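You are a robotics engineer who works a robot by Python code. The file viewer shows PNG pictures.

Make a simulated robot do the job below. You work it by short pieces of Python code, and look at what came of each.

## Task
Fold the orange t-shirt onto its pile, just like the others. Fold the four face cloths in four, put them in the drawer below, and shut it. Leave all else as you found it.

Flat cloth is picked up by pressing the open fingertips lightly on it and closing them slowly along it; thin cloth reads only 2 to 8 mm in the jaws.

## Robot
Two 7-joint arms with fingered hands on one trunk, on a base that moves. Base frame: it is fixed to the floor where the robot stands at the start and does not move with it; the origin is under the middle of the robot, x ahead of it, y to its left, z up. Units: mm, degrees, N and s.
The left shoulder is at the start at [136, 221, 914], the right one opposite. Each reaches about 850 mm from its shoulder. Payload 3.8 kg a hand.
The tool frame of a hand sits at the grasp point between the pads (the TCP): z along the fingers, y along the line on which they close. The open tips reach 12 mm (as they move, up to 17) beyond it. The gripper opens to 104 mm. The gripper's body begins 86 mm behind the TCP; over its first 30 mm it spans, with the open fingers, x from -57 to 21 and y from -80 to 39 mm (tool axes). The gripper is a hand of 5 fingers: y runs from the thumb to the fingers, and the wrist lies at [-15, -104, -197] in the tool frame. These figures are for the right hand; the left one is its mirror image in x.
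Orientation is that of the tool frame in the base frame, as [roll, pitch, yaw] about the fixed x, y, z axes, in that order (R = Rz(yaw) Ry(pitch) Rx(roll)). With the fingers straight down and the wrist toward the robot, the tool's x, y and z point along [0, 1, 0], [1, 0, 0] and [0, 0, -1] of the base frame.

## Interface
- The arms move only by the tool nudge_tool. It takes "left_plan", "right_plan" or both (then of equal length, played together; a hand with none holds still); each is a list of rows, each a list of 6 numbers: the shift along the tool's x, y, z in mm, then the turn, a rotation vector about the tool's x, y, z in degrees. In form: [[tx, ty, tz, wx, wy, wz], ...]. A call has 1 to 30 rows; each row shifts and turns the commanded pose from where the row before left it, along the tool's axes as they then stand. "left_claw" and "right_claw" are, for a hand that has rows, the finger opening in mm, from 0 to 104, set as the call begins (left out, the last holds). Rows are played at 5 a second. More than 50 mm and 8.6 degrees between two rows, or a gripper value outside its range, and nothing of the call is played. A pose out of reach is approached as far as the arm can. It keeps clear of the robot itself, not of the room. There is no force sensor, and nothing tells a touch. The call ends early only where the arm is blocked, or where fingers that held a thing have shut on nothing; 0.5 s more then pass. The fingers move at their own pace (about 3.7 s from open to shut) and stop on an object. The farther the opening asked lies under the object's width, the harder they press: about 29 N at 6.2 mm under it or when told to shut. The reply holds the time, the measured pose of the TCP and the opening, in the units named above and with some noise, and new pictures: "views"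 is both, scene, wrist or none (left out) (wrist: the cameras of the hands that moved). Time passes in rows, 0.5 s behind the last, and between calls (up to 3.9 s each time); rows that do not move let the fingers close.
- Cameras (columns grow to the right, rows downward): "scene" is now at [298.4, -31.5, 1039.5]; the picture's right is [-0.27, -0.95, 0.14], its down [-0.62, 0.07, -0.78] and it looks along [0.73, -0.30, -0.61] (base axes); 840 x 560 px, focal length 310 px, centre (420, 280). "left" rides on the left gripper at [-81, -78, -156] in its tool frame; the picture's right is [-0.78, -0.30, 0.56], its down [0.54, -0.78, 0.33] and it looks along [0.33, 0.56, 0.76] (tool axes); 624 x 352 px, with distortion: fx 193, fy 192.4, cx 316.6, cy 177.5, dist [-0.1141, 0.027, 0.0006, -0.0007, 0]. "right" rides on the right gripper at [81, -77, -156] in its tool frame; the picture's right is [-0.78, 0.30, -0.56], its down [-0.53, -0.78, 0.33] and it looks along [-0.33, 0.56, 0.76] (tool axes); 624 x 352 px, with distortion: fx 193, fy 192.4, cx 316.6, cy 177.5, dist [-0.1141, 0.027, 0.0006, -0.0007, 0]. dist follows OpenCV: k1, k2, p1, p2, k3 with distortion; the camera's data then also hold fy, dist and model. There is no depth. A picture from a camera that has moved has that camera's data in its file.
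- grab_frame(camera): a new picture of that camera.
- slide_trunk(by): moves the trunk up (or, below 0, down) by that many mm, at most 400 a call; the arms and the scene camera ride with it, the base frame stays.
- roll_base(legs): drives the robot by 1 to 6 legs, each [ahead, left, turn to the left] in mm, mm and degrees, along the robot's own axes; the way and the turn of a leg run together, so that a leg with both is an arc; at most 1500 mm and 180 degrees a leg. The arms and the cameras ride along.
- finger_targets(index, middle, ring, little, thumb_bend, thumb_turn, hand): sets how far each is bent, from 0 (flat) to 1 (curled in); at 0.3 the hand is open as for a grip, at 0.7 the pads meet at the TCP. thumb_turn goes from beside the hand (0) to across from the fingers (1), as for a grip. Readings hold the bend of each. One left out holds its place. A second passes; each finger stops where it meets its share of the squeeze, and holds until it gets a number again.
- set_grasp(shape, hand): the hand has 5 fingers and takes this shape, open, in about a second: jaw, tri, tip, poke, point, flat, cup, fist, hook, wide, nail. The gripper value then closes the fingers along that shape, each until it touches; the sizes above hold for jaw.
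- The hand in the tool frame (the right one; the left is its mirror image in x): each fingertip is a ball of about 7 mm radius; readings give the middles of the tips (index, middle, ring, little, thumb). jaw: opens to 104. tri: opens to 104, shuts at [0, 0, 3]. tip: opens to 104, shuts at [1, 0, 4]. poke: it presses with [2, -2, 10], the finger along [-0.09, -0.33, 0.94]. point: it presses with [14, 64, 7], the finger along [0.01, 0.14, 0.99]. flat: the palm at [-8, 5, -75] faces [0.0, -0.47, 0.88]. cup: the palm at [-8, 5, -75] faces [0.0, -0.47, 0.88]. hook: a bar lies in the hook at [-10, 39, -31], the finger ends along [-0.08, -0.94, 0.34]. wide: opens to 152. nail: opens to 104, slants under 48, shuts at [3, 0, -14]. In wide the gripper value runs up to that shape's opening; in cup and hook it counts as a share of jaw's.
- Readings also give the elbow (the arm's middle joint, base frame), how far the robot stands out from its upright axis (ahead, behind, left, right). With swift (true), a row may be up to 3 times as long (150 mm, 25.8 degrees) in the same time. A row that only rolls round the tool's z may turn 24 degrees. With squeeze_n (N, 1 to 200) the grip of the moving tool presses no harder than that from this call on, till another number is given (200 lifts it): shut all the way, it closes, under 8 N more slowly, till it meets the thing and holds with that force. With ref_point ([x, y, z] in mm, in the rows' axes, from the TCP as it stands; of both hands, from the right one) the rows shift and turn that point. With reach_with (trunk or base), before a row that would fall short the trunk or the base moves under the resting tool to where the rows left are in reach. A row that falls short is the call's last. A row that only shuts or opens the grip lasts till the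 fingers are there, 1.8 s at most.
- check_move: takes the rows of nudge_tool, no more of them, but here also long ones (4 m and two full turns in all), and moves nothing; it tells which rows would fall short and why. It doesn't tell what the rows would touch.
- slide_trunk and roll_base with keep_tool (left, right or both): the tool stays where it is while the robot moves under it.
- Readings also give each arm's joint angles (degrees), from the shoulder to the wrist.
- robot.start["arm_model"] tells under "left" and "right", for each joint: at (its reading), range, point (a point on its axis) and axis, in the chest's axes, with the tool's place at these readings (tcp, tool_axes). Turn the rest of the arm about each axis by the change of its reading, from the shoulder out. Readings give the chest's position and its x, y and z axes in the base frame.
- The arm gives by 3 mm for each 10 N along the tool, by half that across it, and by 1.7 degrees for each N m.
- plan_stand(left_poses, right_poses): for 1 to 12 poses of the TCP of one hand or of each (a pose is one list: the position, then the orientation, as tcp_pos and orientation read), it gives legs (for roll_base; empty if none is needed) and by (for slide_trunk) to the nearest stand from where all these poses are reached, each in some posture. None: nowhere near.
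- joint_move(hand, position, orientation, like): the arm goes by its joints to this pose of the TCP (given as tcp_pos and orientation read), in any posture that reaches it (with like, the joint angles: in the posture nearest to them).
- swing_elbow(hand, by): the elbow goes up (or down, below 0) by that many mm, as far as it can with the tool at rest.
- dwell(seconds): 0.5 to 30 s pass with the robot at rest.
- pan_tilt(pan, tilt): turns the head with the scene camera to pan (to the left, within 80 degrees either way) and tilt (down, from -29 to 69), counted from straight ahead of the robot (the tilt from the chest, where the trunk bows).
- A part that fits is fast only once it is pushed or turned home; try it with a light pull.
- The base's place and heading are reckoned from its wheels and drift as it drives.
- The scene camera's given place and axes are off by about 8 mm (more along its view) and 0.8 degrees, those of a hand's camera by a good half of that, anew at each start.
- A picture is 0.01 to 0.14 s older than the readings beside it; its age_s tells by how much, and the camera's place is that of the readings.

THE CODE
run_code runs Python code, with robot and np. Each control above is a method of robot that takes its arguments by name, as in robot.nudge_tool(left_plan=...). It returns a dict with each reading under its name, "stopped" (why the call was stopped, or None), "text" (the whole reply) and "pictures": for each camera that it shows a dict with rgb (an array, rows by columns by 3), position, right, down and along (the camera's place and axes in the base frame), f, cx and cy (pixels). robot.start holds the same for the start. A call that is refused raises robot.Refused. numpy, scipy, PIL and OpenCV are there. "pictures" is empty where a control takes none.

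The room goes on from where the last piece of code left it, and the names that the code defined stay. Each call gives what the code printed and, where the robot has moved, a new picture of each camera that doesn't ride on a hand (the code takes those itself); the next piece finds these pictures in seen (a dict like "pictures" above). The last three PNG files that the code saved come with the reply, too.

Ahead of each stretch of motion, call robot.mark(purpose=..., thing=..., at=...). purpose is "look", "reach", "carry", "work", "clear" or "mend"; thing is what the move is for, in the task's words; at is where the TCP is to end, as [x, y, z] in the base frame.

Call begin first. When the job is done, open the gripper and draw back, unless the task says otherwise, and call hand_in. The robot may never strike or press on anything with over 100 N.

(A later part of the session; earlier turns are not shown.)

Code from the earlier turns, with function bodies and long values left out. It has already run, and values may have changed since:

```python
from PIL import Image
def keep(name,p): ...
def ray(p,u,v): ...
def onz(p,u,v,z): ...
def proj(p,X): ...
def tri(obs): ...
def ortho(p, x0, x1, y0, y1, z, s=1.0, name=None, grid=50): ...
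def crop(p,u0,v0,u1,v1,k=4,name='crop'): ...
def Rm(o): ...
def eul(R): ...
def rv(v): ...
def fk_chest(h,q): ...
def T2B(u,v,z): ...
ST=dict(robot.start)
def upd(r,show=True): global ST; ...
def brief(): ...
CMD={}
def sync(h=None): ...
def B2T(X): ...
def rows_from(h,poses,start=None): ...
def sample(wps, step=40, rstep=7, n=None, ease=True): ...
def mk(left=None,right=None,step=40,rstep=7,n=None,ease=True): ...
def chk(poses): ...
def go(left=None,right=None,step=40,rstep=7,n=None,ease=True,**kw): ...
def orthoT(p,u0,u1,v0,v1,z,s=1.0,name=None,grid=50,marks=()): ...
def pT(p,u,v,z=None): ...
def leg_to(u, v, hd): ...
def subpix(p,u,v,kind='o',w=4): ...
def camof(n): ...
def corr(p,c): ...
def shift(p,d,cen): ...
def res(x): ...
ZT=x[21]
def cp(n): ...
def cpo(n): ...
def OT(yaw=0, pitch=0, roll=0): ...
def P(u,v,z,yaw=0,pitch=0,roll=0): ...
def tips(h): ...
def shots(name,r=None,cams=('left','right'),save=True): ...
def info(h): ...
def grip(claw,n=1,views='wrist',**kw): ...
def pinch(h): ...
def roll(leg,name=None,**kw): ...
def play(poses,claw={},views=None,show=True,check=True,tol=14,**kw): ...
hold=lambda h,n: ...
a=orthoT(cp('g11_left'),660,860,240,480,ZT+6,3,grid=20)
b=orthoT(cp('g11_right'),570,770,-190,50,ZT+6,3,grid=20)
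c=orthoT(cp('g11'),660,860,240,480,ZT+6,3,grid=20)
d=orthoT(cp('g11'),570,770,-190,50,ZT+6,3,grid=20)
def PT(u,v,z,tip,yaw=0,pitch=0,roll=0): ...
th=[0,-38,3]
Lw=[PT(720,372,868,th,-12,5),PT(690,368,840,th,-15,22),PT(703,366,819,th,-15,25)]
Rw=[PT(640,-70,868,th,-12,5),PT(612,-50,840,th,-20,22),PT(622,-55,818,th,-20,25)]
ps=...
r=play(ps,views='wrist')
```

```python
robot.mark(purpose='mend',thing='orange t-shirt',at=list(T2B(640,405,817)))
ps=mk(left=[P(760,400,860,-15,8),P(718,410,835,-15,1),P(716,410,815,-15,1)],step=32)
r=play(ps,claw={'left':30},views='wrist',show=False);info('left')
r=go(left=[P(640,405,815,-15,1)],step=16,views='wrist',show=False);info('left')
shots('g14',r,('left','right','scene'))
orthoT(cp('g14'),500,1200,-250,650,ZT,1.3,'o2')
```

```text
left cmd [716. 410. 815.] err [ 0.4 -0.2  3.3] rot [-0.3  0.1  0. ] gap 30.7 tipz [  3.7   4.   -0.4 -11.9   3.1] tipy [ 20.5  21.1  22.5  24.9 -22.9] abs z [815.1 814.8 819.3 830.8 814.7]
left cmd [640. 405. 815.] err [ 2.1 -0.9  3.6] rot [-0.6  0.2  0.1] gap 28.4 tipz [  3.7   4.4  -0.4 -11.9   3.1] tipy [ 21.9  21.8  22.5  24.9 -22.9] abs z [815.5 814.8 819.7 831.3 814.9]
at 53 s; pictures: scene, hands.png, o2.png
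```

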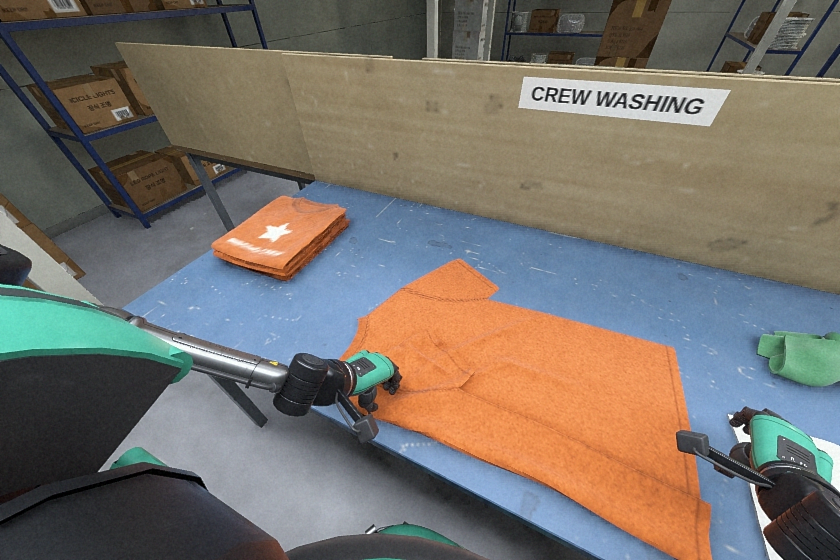

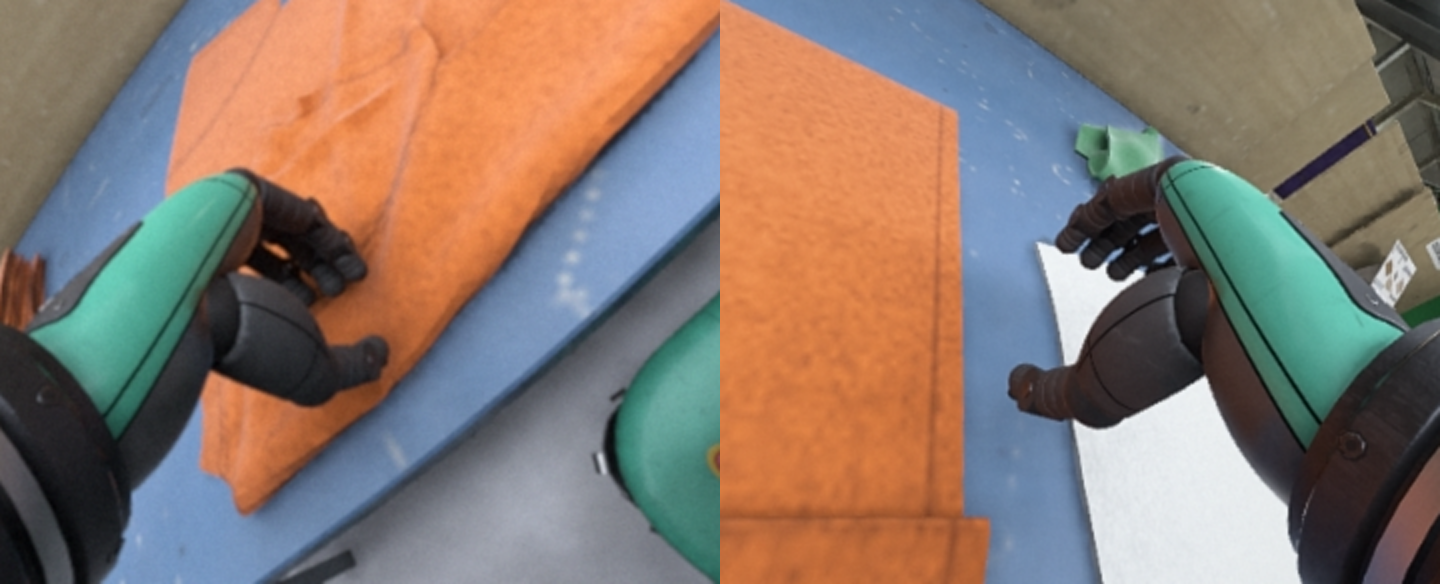

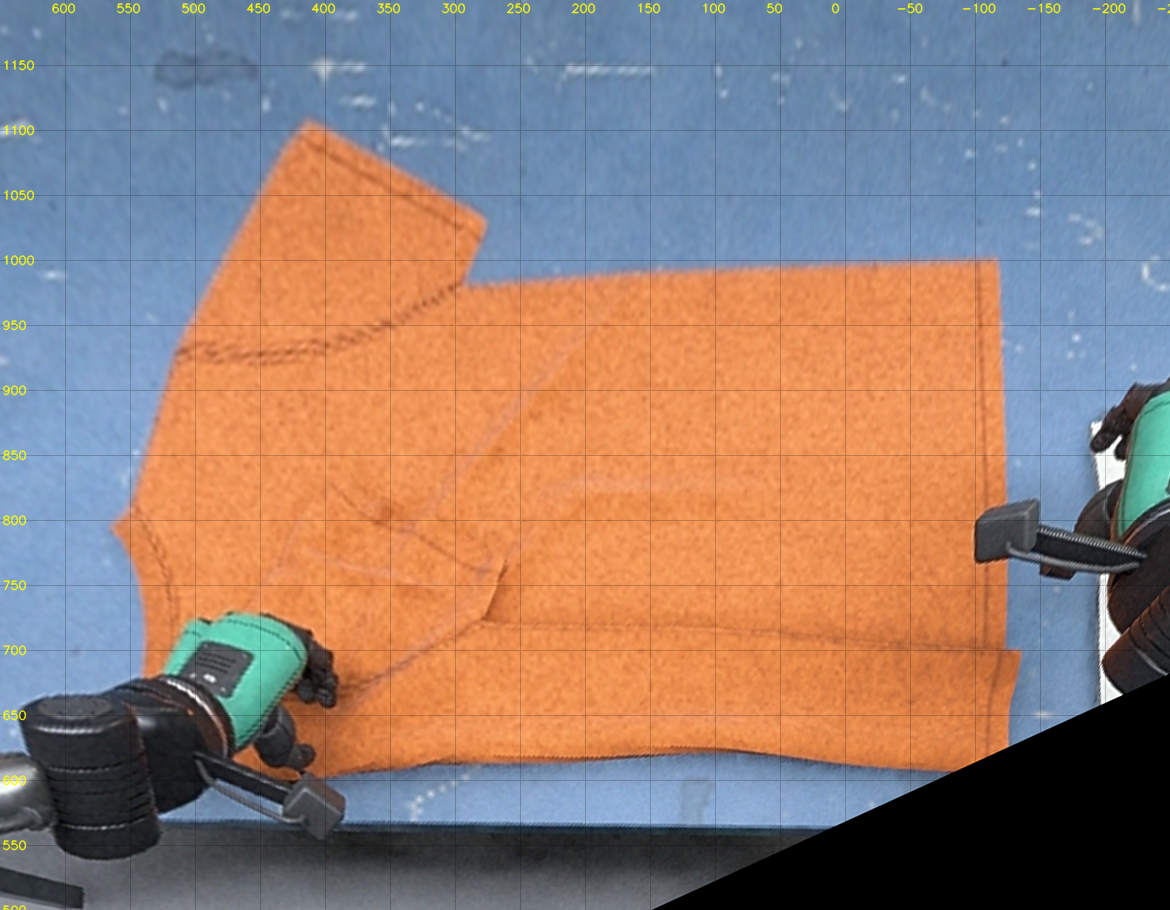

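```python
robot.mark(purpose='reach',thing='orange t-shirt',at=list(T2B(1070,400,830)))
r=go(left=[P(655,405,850,-15,1),P(800,402,890,-5,1),P(965,400,875,5,1.5)],right=[P(800,-135,868,-17,17),P(880,-115,870,-8,8),P(960,-96,860,0,1.5)],claw={'right':30},views='wrist')
shots('g15',r,('left','right','scene'),save=False)
r=upd(robot.slide_trunk(by=-85,keep_tool='both'));sync()
shots('g16',None,('left','right','scene'))
orthoT(cp('g16'),500,1200,-250,650,ZT,1.3,'o2')
ps=mk(left=[P(1050,399,860,10,1.5),P(1070,400,812,10,1.5)],right=[P(968,-95,845,0,1.5),P(970,-95,812,0,1.5)]);chk(ps)
a=orthoT(cp('g16_left'),900,1140,250,500,ZT,2.5,marks=tips('left'));b=orthoT(cp('g16_right'),820,1060,-200,50,ZT,2.5,marks=tips('right'))
Image.fromarray(np.hstack([a,b])).save('o1.png')
```

```text
left T [964.5 399.7 876.1] err [-0.5 -0.4  1.1] rot 0.2 gap 27.7 q [  82.   39. -107.   73.   51.  -40.   64.] elb [ 593.  552. 1208.] t 56.0
right T [959.7 -95.4 860.4] err [-0.4  0.6  0.4] rot 0.2 gap 30.7 q [ 44.  35. -45.  71.  35. -52.  26.] elb [ 536. -205. 1087.] t 56.0
t 58.0 base [310.2, 200.9, 6.0] chest [315.4, 203.4, 1176.2] pitch 6.6 travel [-247.0, 209.0] out [690.0, 380.0, 490.0, 480.0] head [25.0, 42.0]
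  left [915.8, 501.9, 876.5] [178.4, -0.1, 100.9] gap 27.7 q [95.1, 47.6, -104.4, 87.4, 55.0, -50.5, 61.4] elb [526.0, 646.0, 1158.9]
  right [964.6, 8.5, 861.2] [178.4, 0.1, 96.4] gap 30.7 q [49.8, 42.7, -41.5, 86.7, 38.4, -64.6, 29.3] elb [570.1, -176.1, 1021.1]
every row is in reach
left fingertips at the last pose, as now bent (base frame): [[1044.0, 514.0, 808.0], [1039.0, 530.0, 808.0], [1034.0, 546.0, 812.0], [1032.0, 562.0, 824.0], [999.0, 507.0, 808.0]]
right fingertips at the last pose, as now bent (base frame): [[996.0, 19.0, 808.0], [997.0, 2.0, 808.0], [1000.0, -14.0, 812.0], [1003.0, -29.0, 825.0], [951.0, 8.0, 808.0]]
at 58 s; pictures: scene, hands.png, o2.png, o1.png
```

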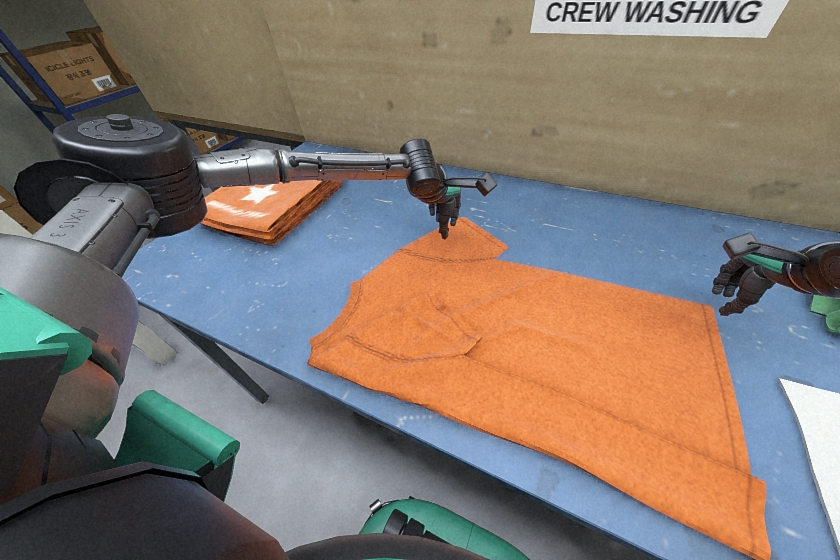

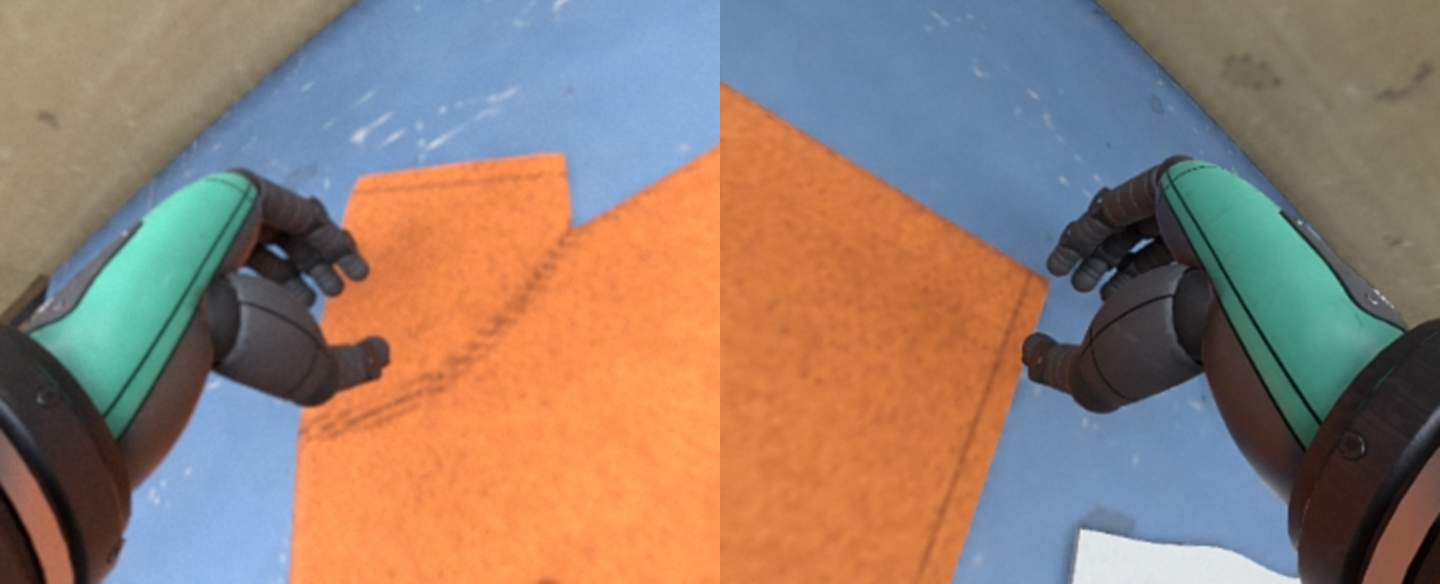

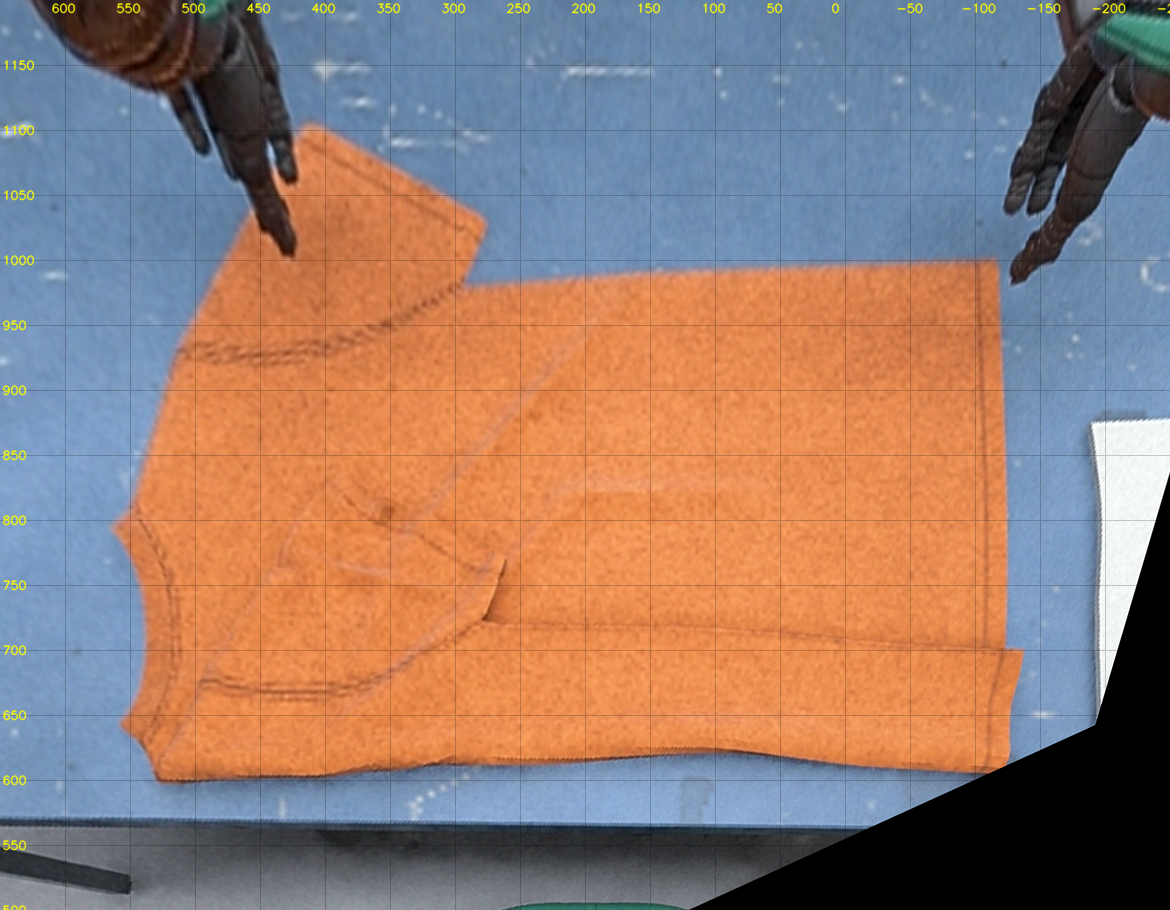

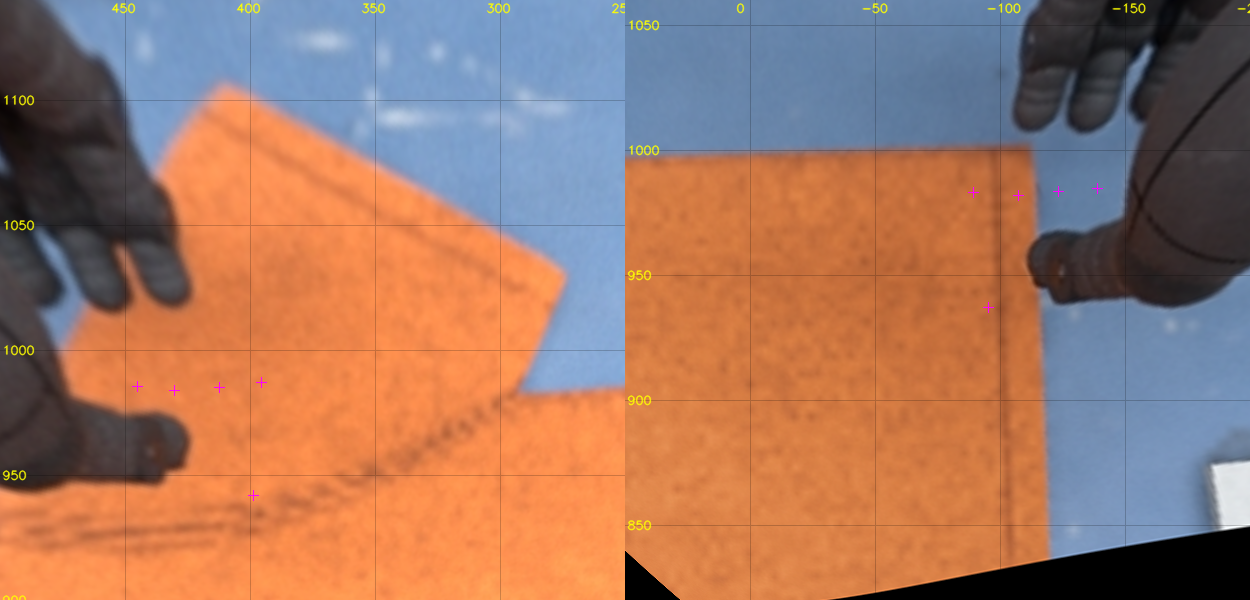

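```python
ps=mk(left=[P(1045,398,860,10,2),P(1066,398,830,10,2),P(1067,398,814,10,2)],right=[P(966,-92,850,0,2),P(969,-91,828,0,2),P(969,-91,813,0,2)],step=28)
r=play(ps,claw={'left':34,'right':34},views='wrist',show=False)
info('left');info('right');shots('g17',r)
```

```text
left cmd [1067.  398.  814.] err [0.  0.3 0.6] rot [ 0.1 -0.2 -0.3] gap 31.4 tipz [  3.8   4.2  -0.3 -12.5   2.8] tipy [ 23.8  24.3  24.   26.1 -24.2] abs z [811.6 811.2 815.6 827.8 811. ]
right cmd [969. -91. 813.] err [0.2 0.  0.9] rot [0.1 0.2 0.4] gap 34.4 tipz [  4.3   3.9   0.3 -13.2   2.8] tipy [ 23.5  23.5  23.8  25.7 -24.8] abs z [810.4 810.7 814.3 827.8 810.3]
at 60 s; pictures: scene, hands.png
```

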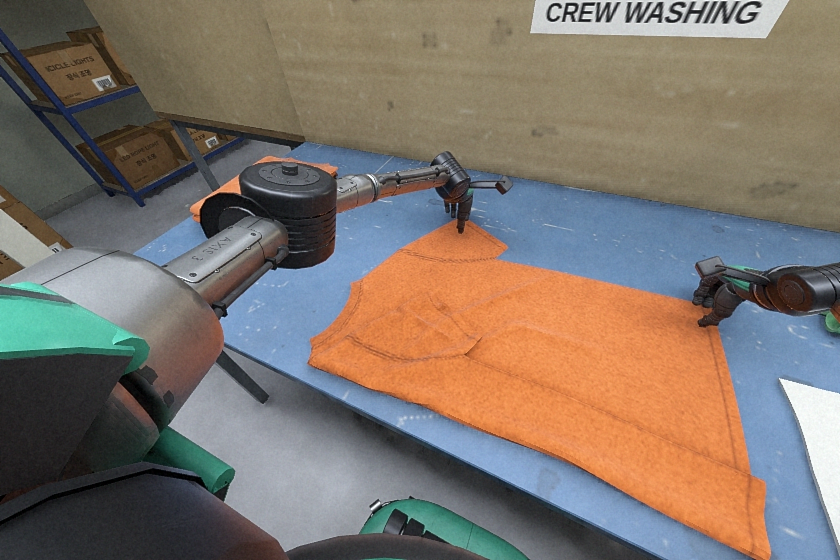

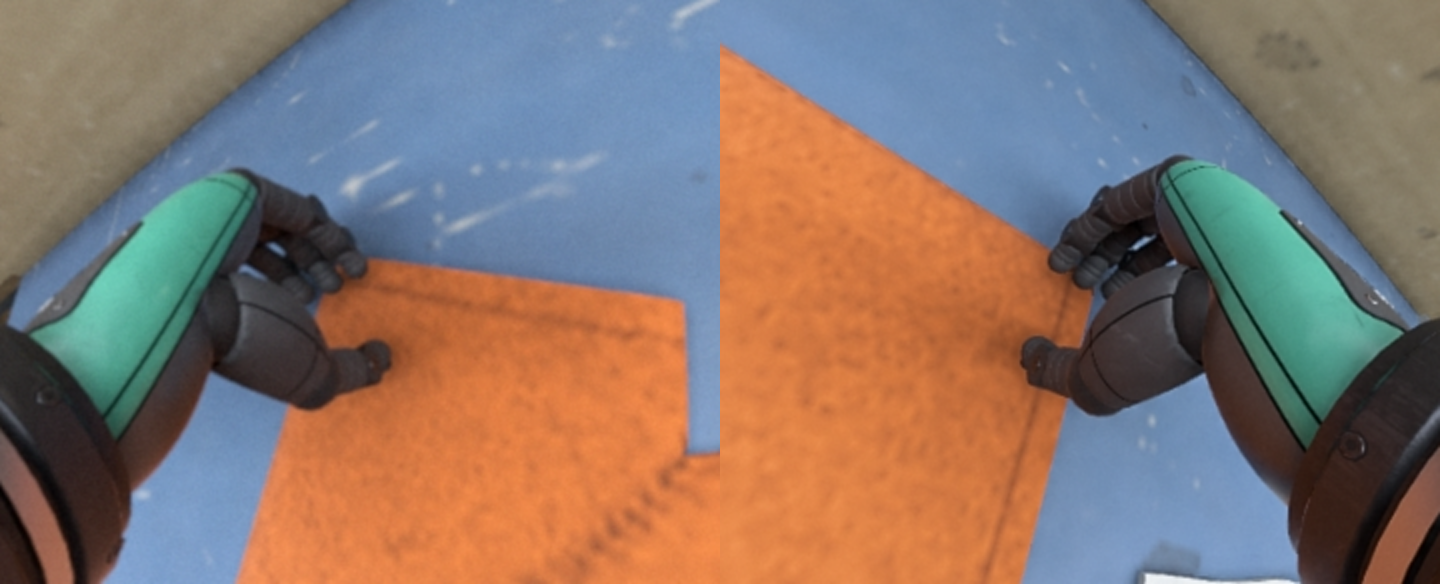

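```python
def dz(h): return ST[h+'_tcp_pos'][2]-CMD[h][0][2]
def touch(hs,want=3.3,first=4,maxd=14):
    z0={h:CMD[h][0][2] for h in hs}
    for it in range(5):
        mv={}
        for h in hs:
            e=dz(h)
            if e<want-.7 and z0[h]-CMD[h][0][2]<maxd:
                d=first if e<1.5 else (want-e)*1.15
                mv[h]=[(CMD[h][0]-[0,0,d],CMD[h][1])]
        if not mv: break
        play(mv,show=False,check=False)
    for h in hs: info(h)
def close_in(shift,n=6,squeeze=12,views='wrist'):
    # close while the hand slides along its closing line by shift[h] (tool y)
    ps={}
    for h,s_ in shift.items():
        p,R_=CMD[h];d=R_[:,1].copy();d[2]=0;d/=np.linalg.norm(d)
        ps[h]=[(p+d*s_*min(1,(i+1)/n),R_) for i in range(n+3)]
    r=play(ps,claw={h:0 for h in shift},views=views,show=False,check=False,squeeze_n=squeeze)
    for h in shift: info(h);print(pinch(h))
    return r
touch(['left','right'])
robot.mark(purpose='work',thing='orange t-shirt',at=list(T2B(1052,396,814)))
r=close_in({'left':-14,'right':-14})
shots('g18',r)
```

```text
left cmd [1067.  398.  810.] err [-0.6  0.2  3.4] rot [ 0.1 -0.2 -0.3] gap 35.1 tipz [  3.8   4.2  -0.3 -12.5   1.6] tipy [ 23.8  24.3  24.   26.1 -23.7] abs z [810.4 810.  814.4 826.6 811. ]
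right cmd [969. -91. 809.] err [-0.1  0.5  5. ] rot [-0.   0.3  0.3] gap 32.9 tipz [  4.3   3.9   0.3 -13.2   3. ] tipy [ 23.5  23.5  23.8  25.7 -23.6] abs z [810.6 810.9 814.4 827.9 810.2]
left cmd [1053.2  395.6  810. ] err [0.4 0.1 4.3] rot [-0.1 -0.2 -0.4] gap 0.0 tipz [  4.7   4.4   0.2 -12.4   2.8] tipy [  4.4   1.    0.4   0.2 -10.4] abs z [809.8 809.9 814.  826.5 811.1]
[16.1 15.5]
right cmd [955. -91. 809.] err [0.7 1.5 5.8] rot [-0.3  0.3  0.3] gap 0.0 tipz [  4.8   5.   -0.1 -12.2   3.9] tipy [  4.4   5.3   0.5   1.8 -10.3] abs z [810.2 810.  814.8 826.8 810.5]
[15.9 19. ]
at 63 s; pictures: scene, hands.png
```

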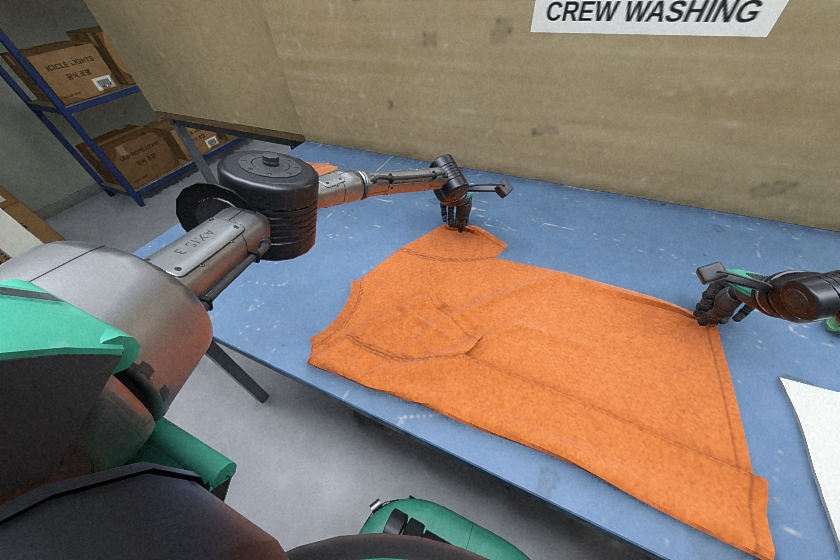

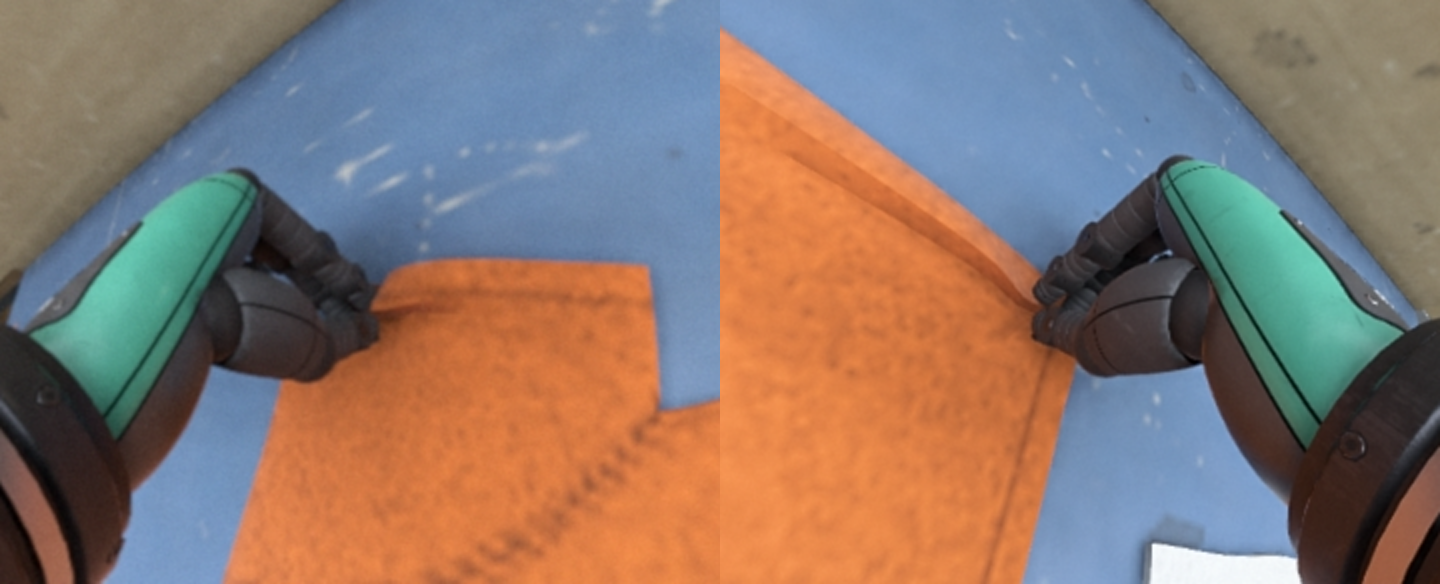

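```python
robot.mark(purpose='work',thing='orange t-shirt',at=list(T2B(690,382,835)))
ps=mk(left=[P(1035,395,850,8,2),P(975,393,905,5,5),P(870,389,940,0,5)],right=[P(948,-91,830,0,2),P(925,-93,850,0,5),P(888,-95,864,0,5)],step=30)
r=play(ps,views='wrist');print(pinch('left'),pinch('right'))
r=upd(robot.slide_trunk(by=85,keep_tool='both'),False);sync()
shots('g19',None,('left','right','scene'))
ps=mk(left=[P(770,385,905,-5,2),P(700,382,845,-8,0)],right=[P(855,-96,856,0,2),P(832,-97,835,0,0)],step=30)
r=play(ps,views='wrist');print(pinch('left'),pinch('right'))
shots('g20',r,('left','right','scene'))
orthoT(cp('g20'),500,1200,-250,650,ZT,1.3,'o2')
```

```text
left T [870.6 388.1 939.8] err [ 0.7 -0.8 -0.2] rot 0.5 gap 0.0 q [ 101.   65. -103.  117.   49.  -59.   66.] elb [ 526.  641. 1178.] t 65.4
right T [887.8 -94.6 864. ] err [-0.3  0.3  0. ] rot 0.2 gap 0.0 q [ 37.  55. -38. 108.  35. -63.  41.] elb [ 487. -282. 1027.] t 65.4
[14.  14.8] [15.4 18.2]
left T [699.6 382.1 846.6] err [-0.4  0.   1.6] rot 0.4 gap 0.0 q [  76.   72. -117.  128.   14.  -48.   83.] elb [ 462.  658. 1215.] t 70.0
right T [832.3 -97.2 835.8] err [ 0.3 -0.1  0.8] rot 0.3 gap 0.0 q [ 25.  53. -44. 101.  28. -53.  44.] elb [ 447. -275. 1092.] t 70.0
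[14.9 15.1] [15.4 18.2]
at 70 s; pictures: scene, hands.png, o2.png
```

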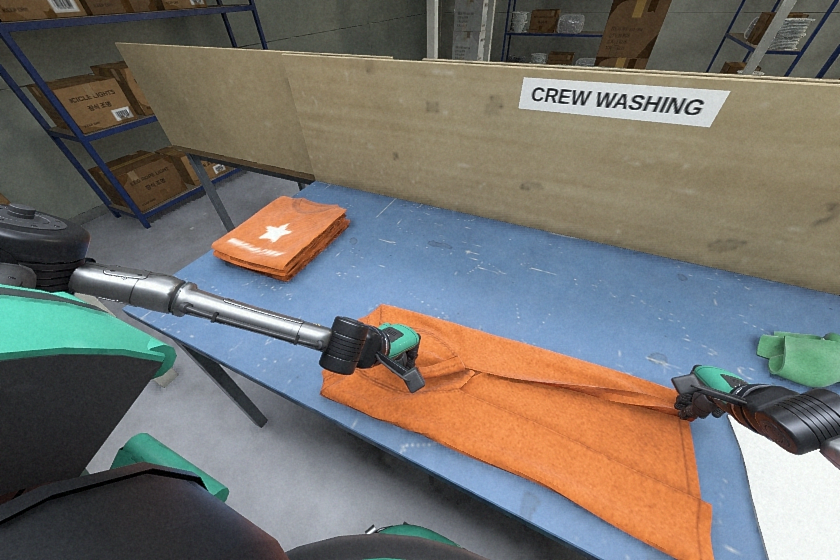

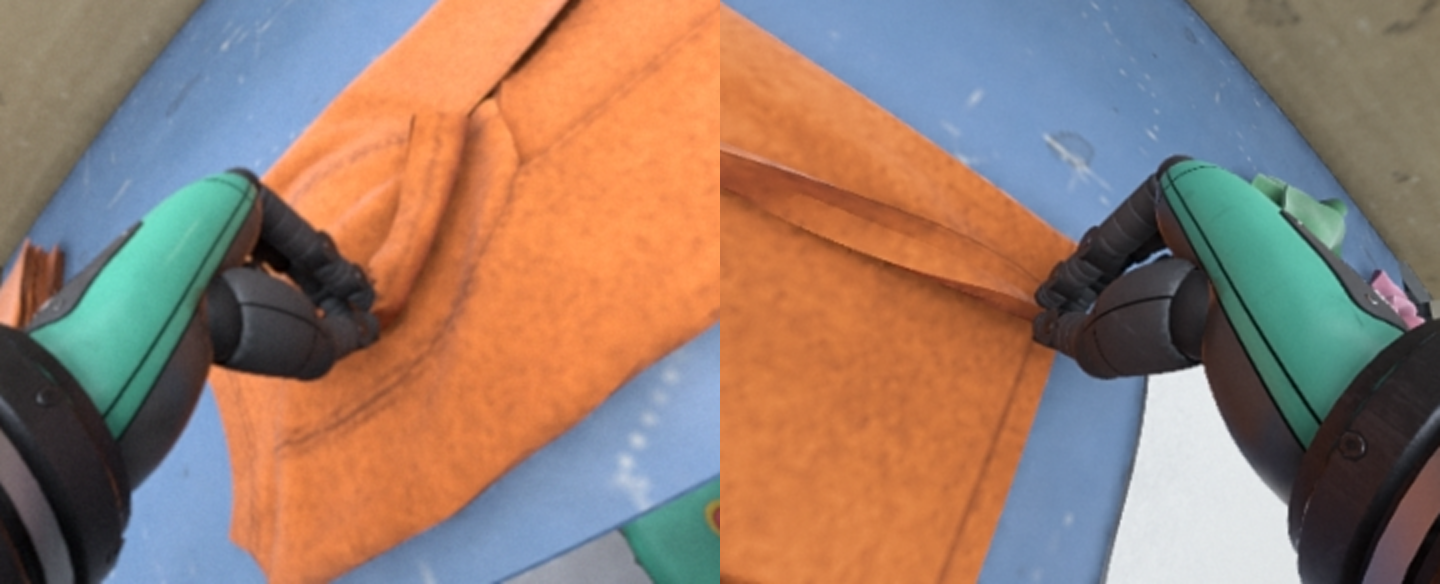

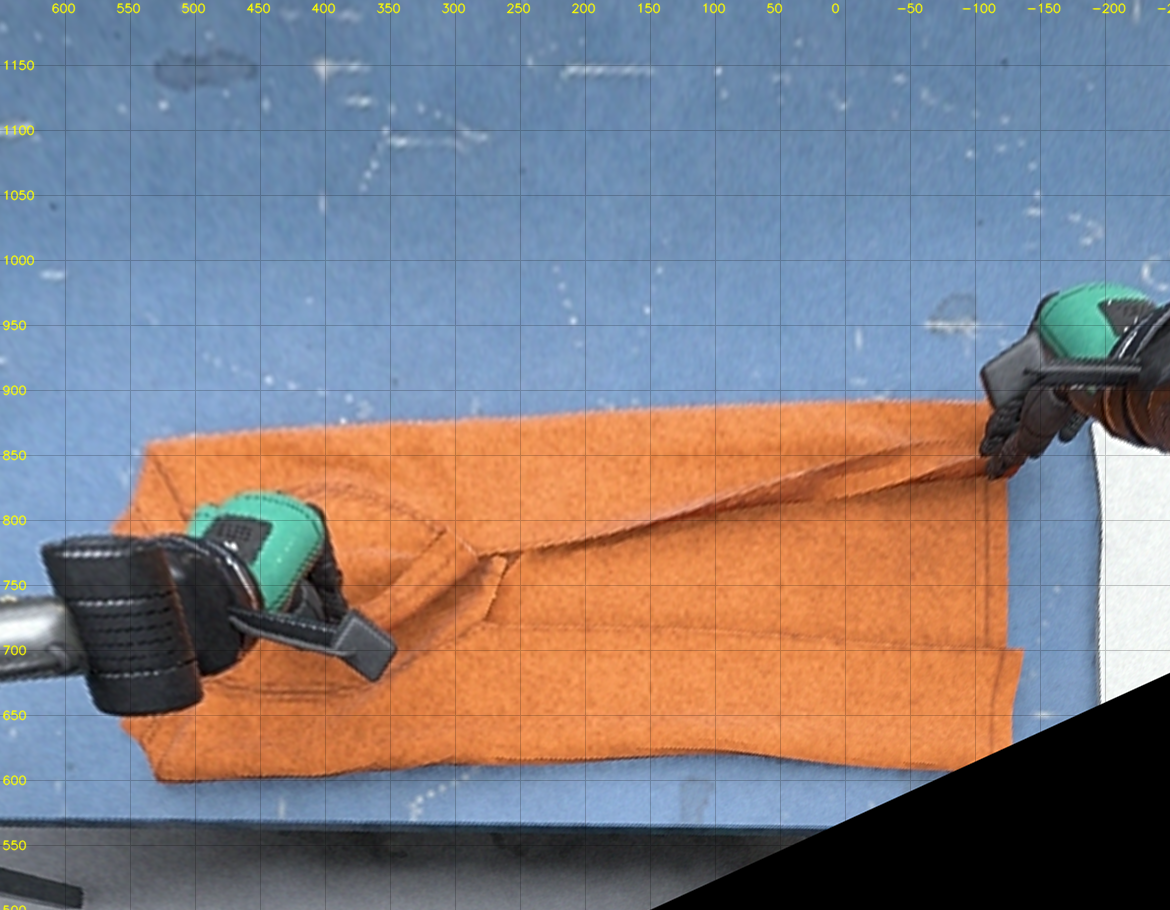

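```python
r=go(left=[P(698,382,832,-10,-5)],right=[P(821,-98,825,0,-5)],step=10,show=False)
robot.mark(purpose='clear',thing='orange t-shirt',at=list(T2B(698,382,836)))
ps=mk(left=[P(706,381,836,-12,-15)],right=[P(829,-98,829,0,-15)],n=6)
r=play(ps,claw={'left':36,'right':36},views='wrist')
print(tips('left').round(1),tips('right').round(1))
shots('g21',r,('left','right','scene'))
```

```text
left T [706.7 381.3 837.2] err [0.7 0.4 1.2] rot 0.1 gap 37.0 q [  86.   64. -121.  119.   45.  -48.   63.] elb [ 505.  639. 1227.] t 73.0
right T [829.1 -97.6 829.9] err [0.1 0.4 0.9] rot 0.1 gap 35.6 q [ 34.  47. -46.  91.  43. -67.  32.] elb [ 484. -254. 1089.] t 73.0
[[726.9 371.2 827.5]
 [731.1 388.  827. ]
 [735.5 402.9 830.4]
 [743.4 416.1 842.1]
 [680.9 385.8 841.2]] [[ 852.2  -92.   819.5]
 [ 851.8 -108.7  819.9]
 [ 854.7 -124.7  823.3]
 [ 857.9 -140.5  834.1]
 [ 803.   -96.9  833.3]]
at 73 s; pictures: scene, hands.png
```

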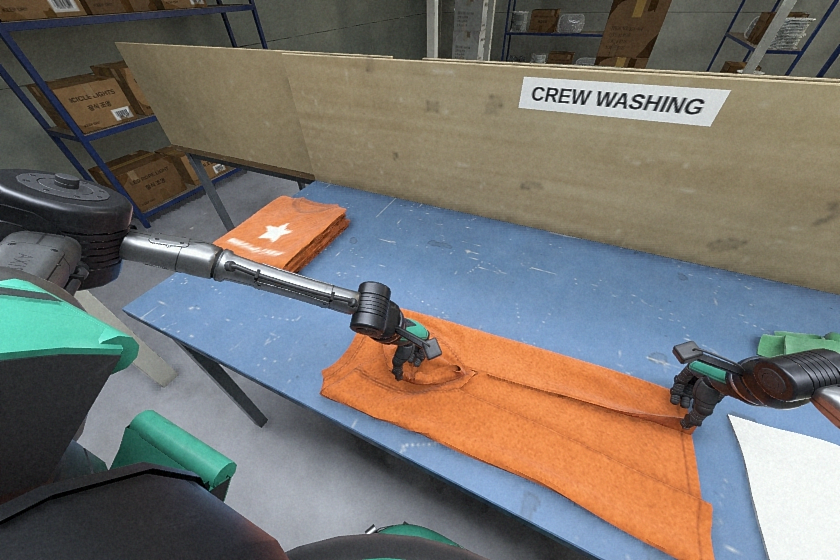

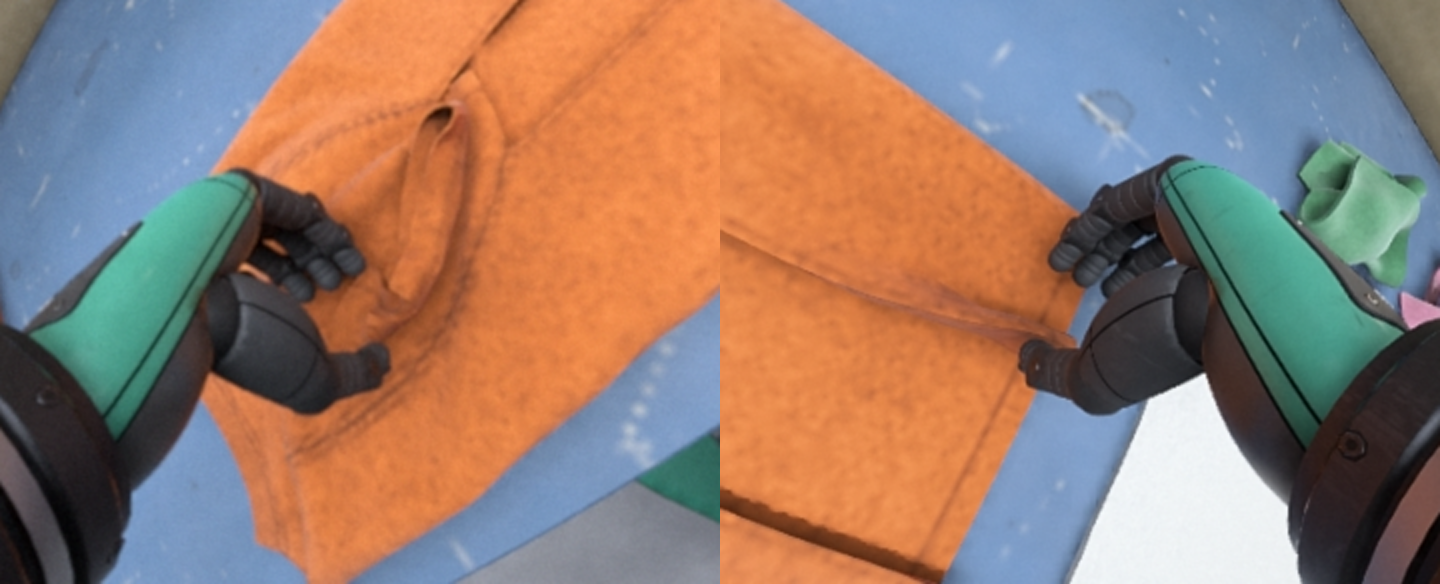

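```python
robot.mark(purpose='clear',thing='orange t-shirt',at=list(T2B(620,330,880)))
ps=mk(left=[P(690,372,833,-12,-15),P(635,335,831,-12,-15),P(622,330,875,-12,-15)],right=[P(812,-97,829,0,-15),P(752,-95,828,0,-15),P(738,-95,875,0,-15)],step=18)
r=play(ps,views='wrist')
shots('g22',r,('left','right','scene'))
orthoT(cp('g22'),500,1000,-250,650,ZT,1.5,'o2')
```

```text
left T [621.7 330.7 875.8] err [-0.4  0.7  0.8] rot 0.3 gap 37.0 q [  84.   66. -120.  138.   36.  -62.   77.] elb [ 493.  646. 1225.] t 75.3
right T [737.9 -94.6 875.9] err [-0.1  0.3  0.9] rot 0.3 gap 35.6 q [ 24.  64. -42. 117.  45. -70.  45.] elb [ 428. -308. 1134.] t 75.3
at 75 s; pictures: scene, hands.png, o2.png
```

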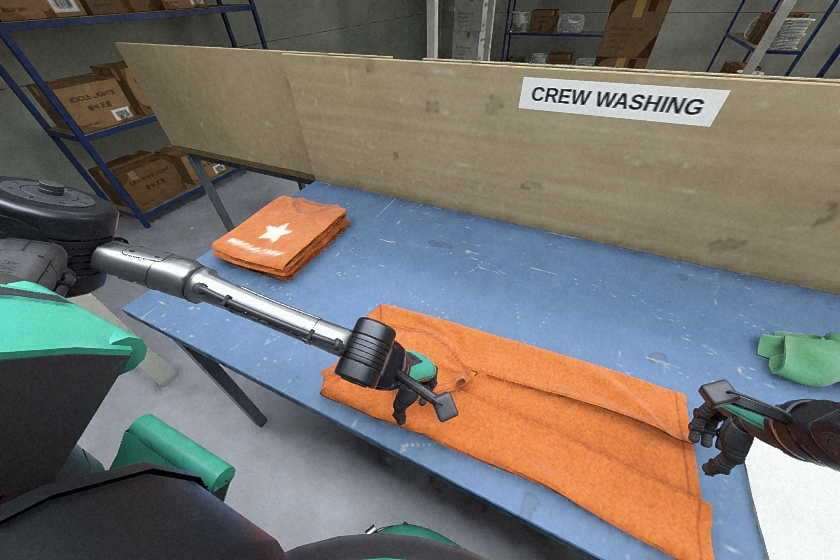

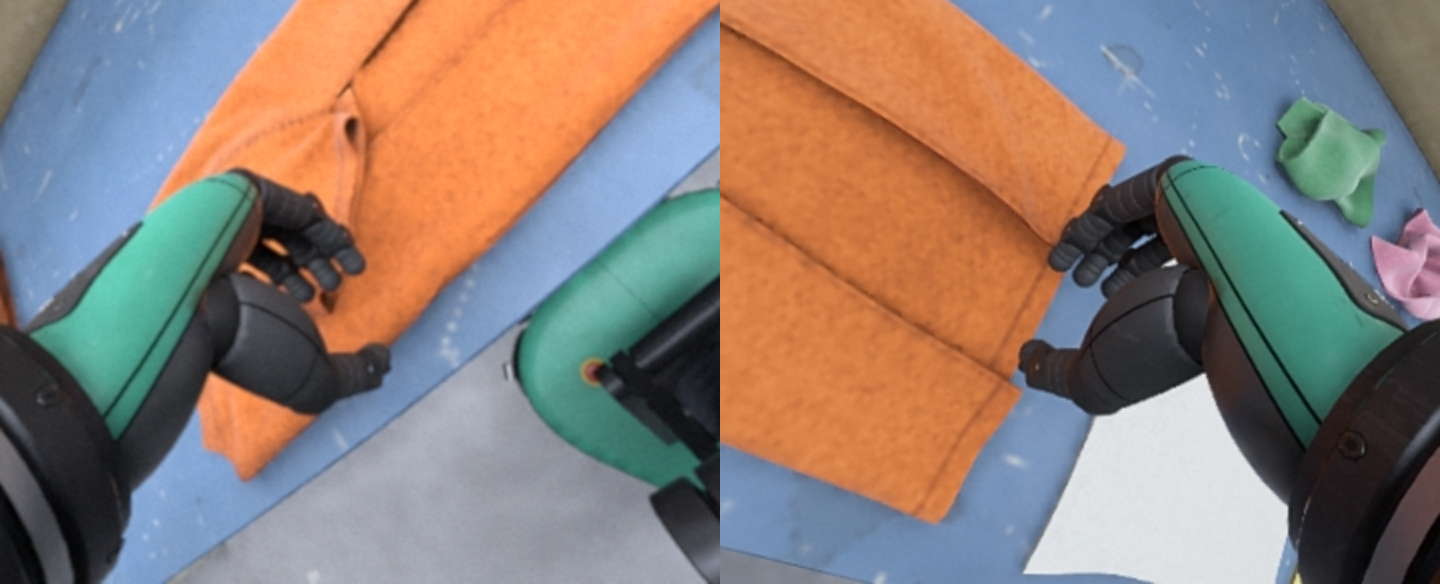

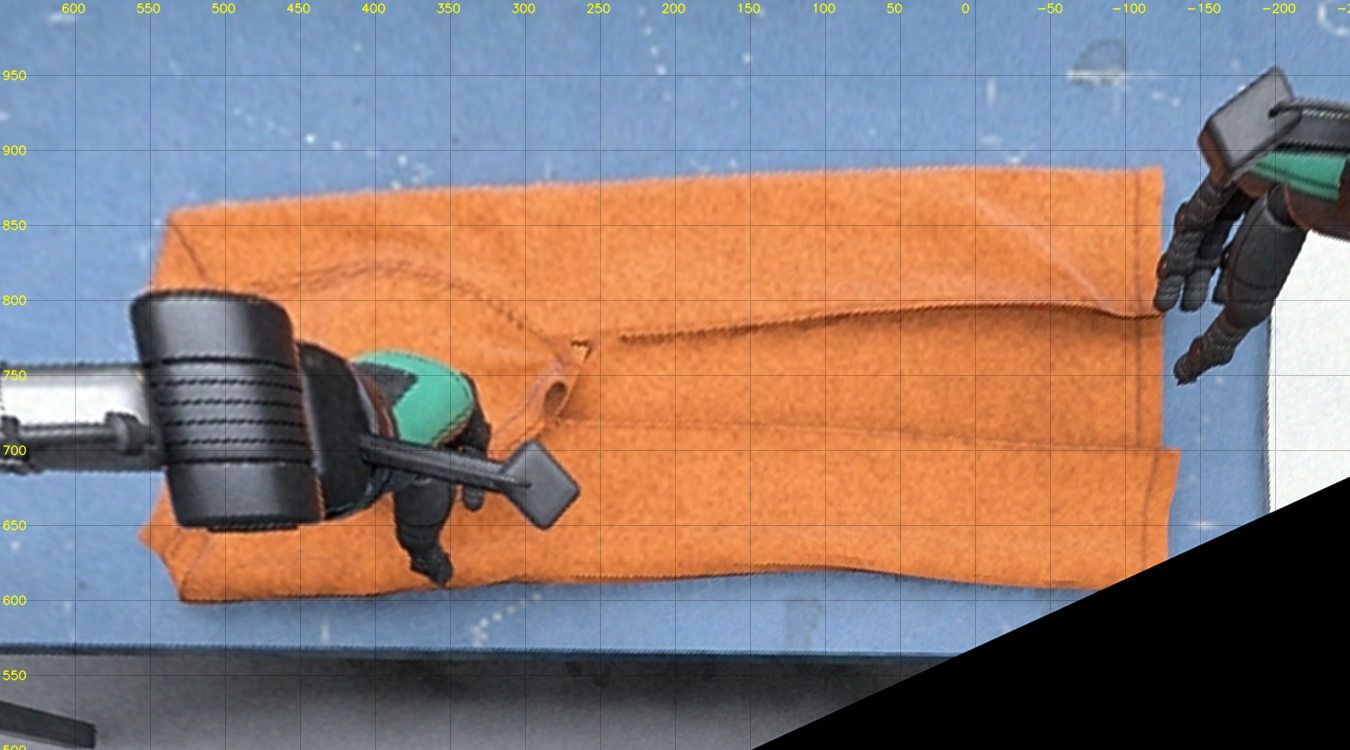

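```python
robot.mark(purpose='mend',thing='orange t-shirt',at=list(T2B(745,345,870)))
ps=mk(left=[P(690,350,890,0,-15),P(765,365,880,15,-15)],right=[P(770,-93,880,30,-5),P(815,-92,875,60,0)],step=35)
r=play(ps,views='wrist')
shots('g23',r,('left','right','scene'))
a=orthoT(cp('g23_left'),600,860,220,480,ZT+8,2.6,grid=20,marks=tips('left'));b=orthoT(cp('g23'),600,860,220,480,ZT+8,2.6,grid=20)
Image.fromarray(np.hstack([a,b])).save('o1.png')
```

```text
left T [765.  365.5 881.1] err [-0.   0.5  1.1] rot 0.2 gap 37.0 q [  87.   56. -112.  113.   52.  -64.   85.] elb [ 540.  614. 1231.] t 78.1
right T [815.2 -90.7 875.7] err [0.  1.3 0.7] rot 0.4 gap 35.6 q [ 34.  57. -43.  90.  88. -56. -47.] elb [ 464. -287. 1121.] t 78.1
at 78 s; pictures: scene, hands.png, o1.png
```

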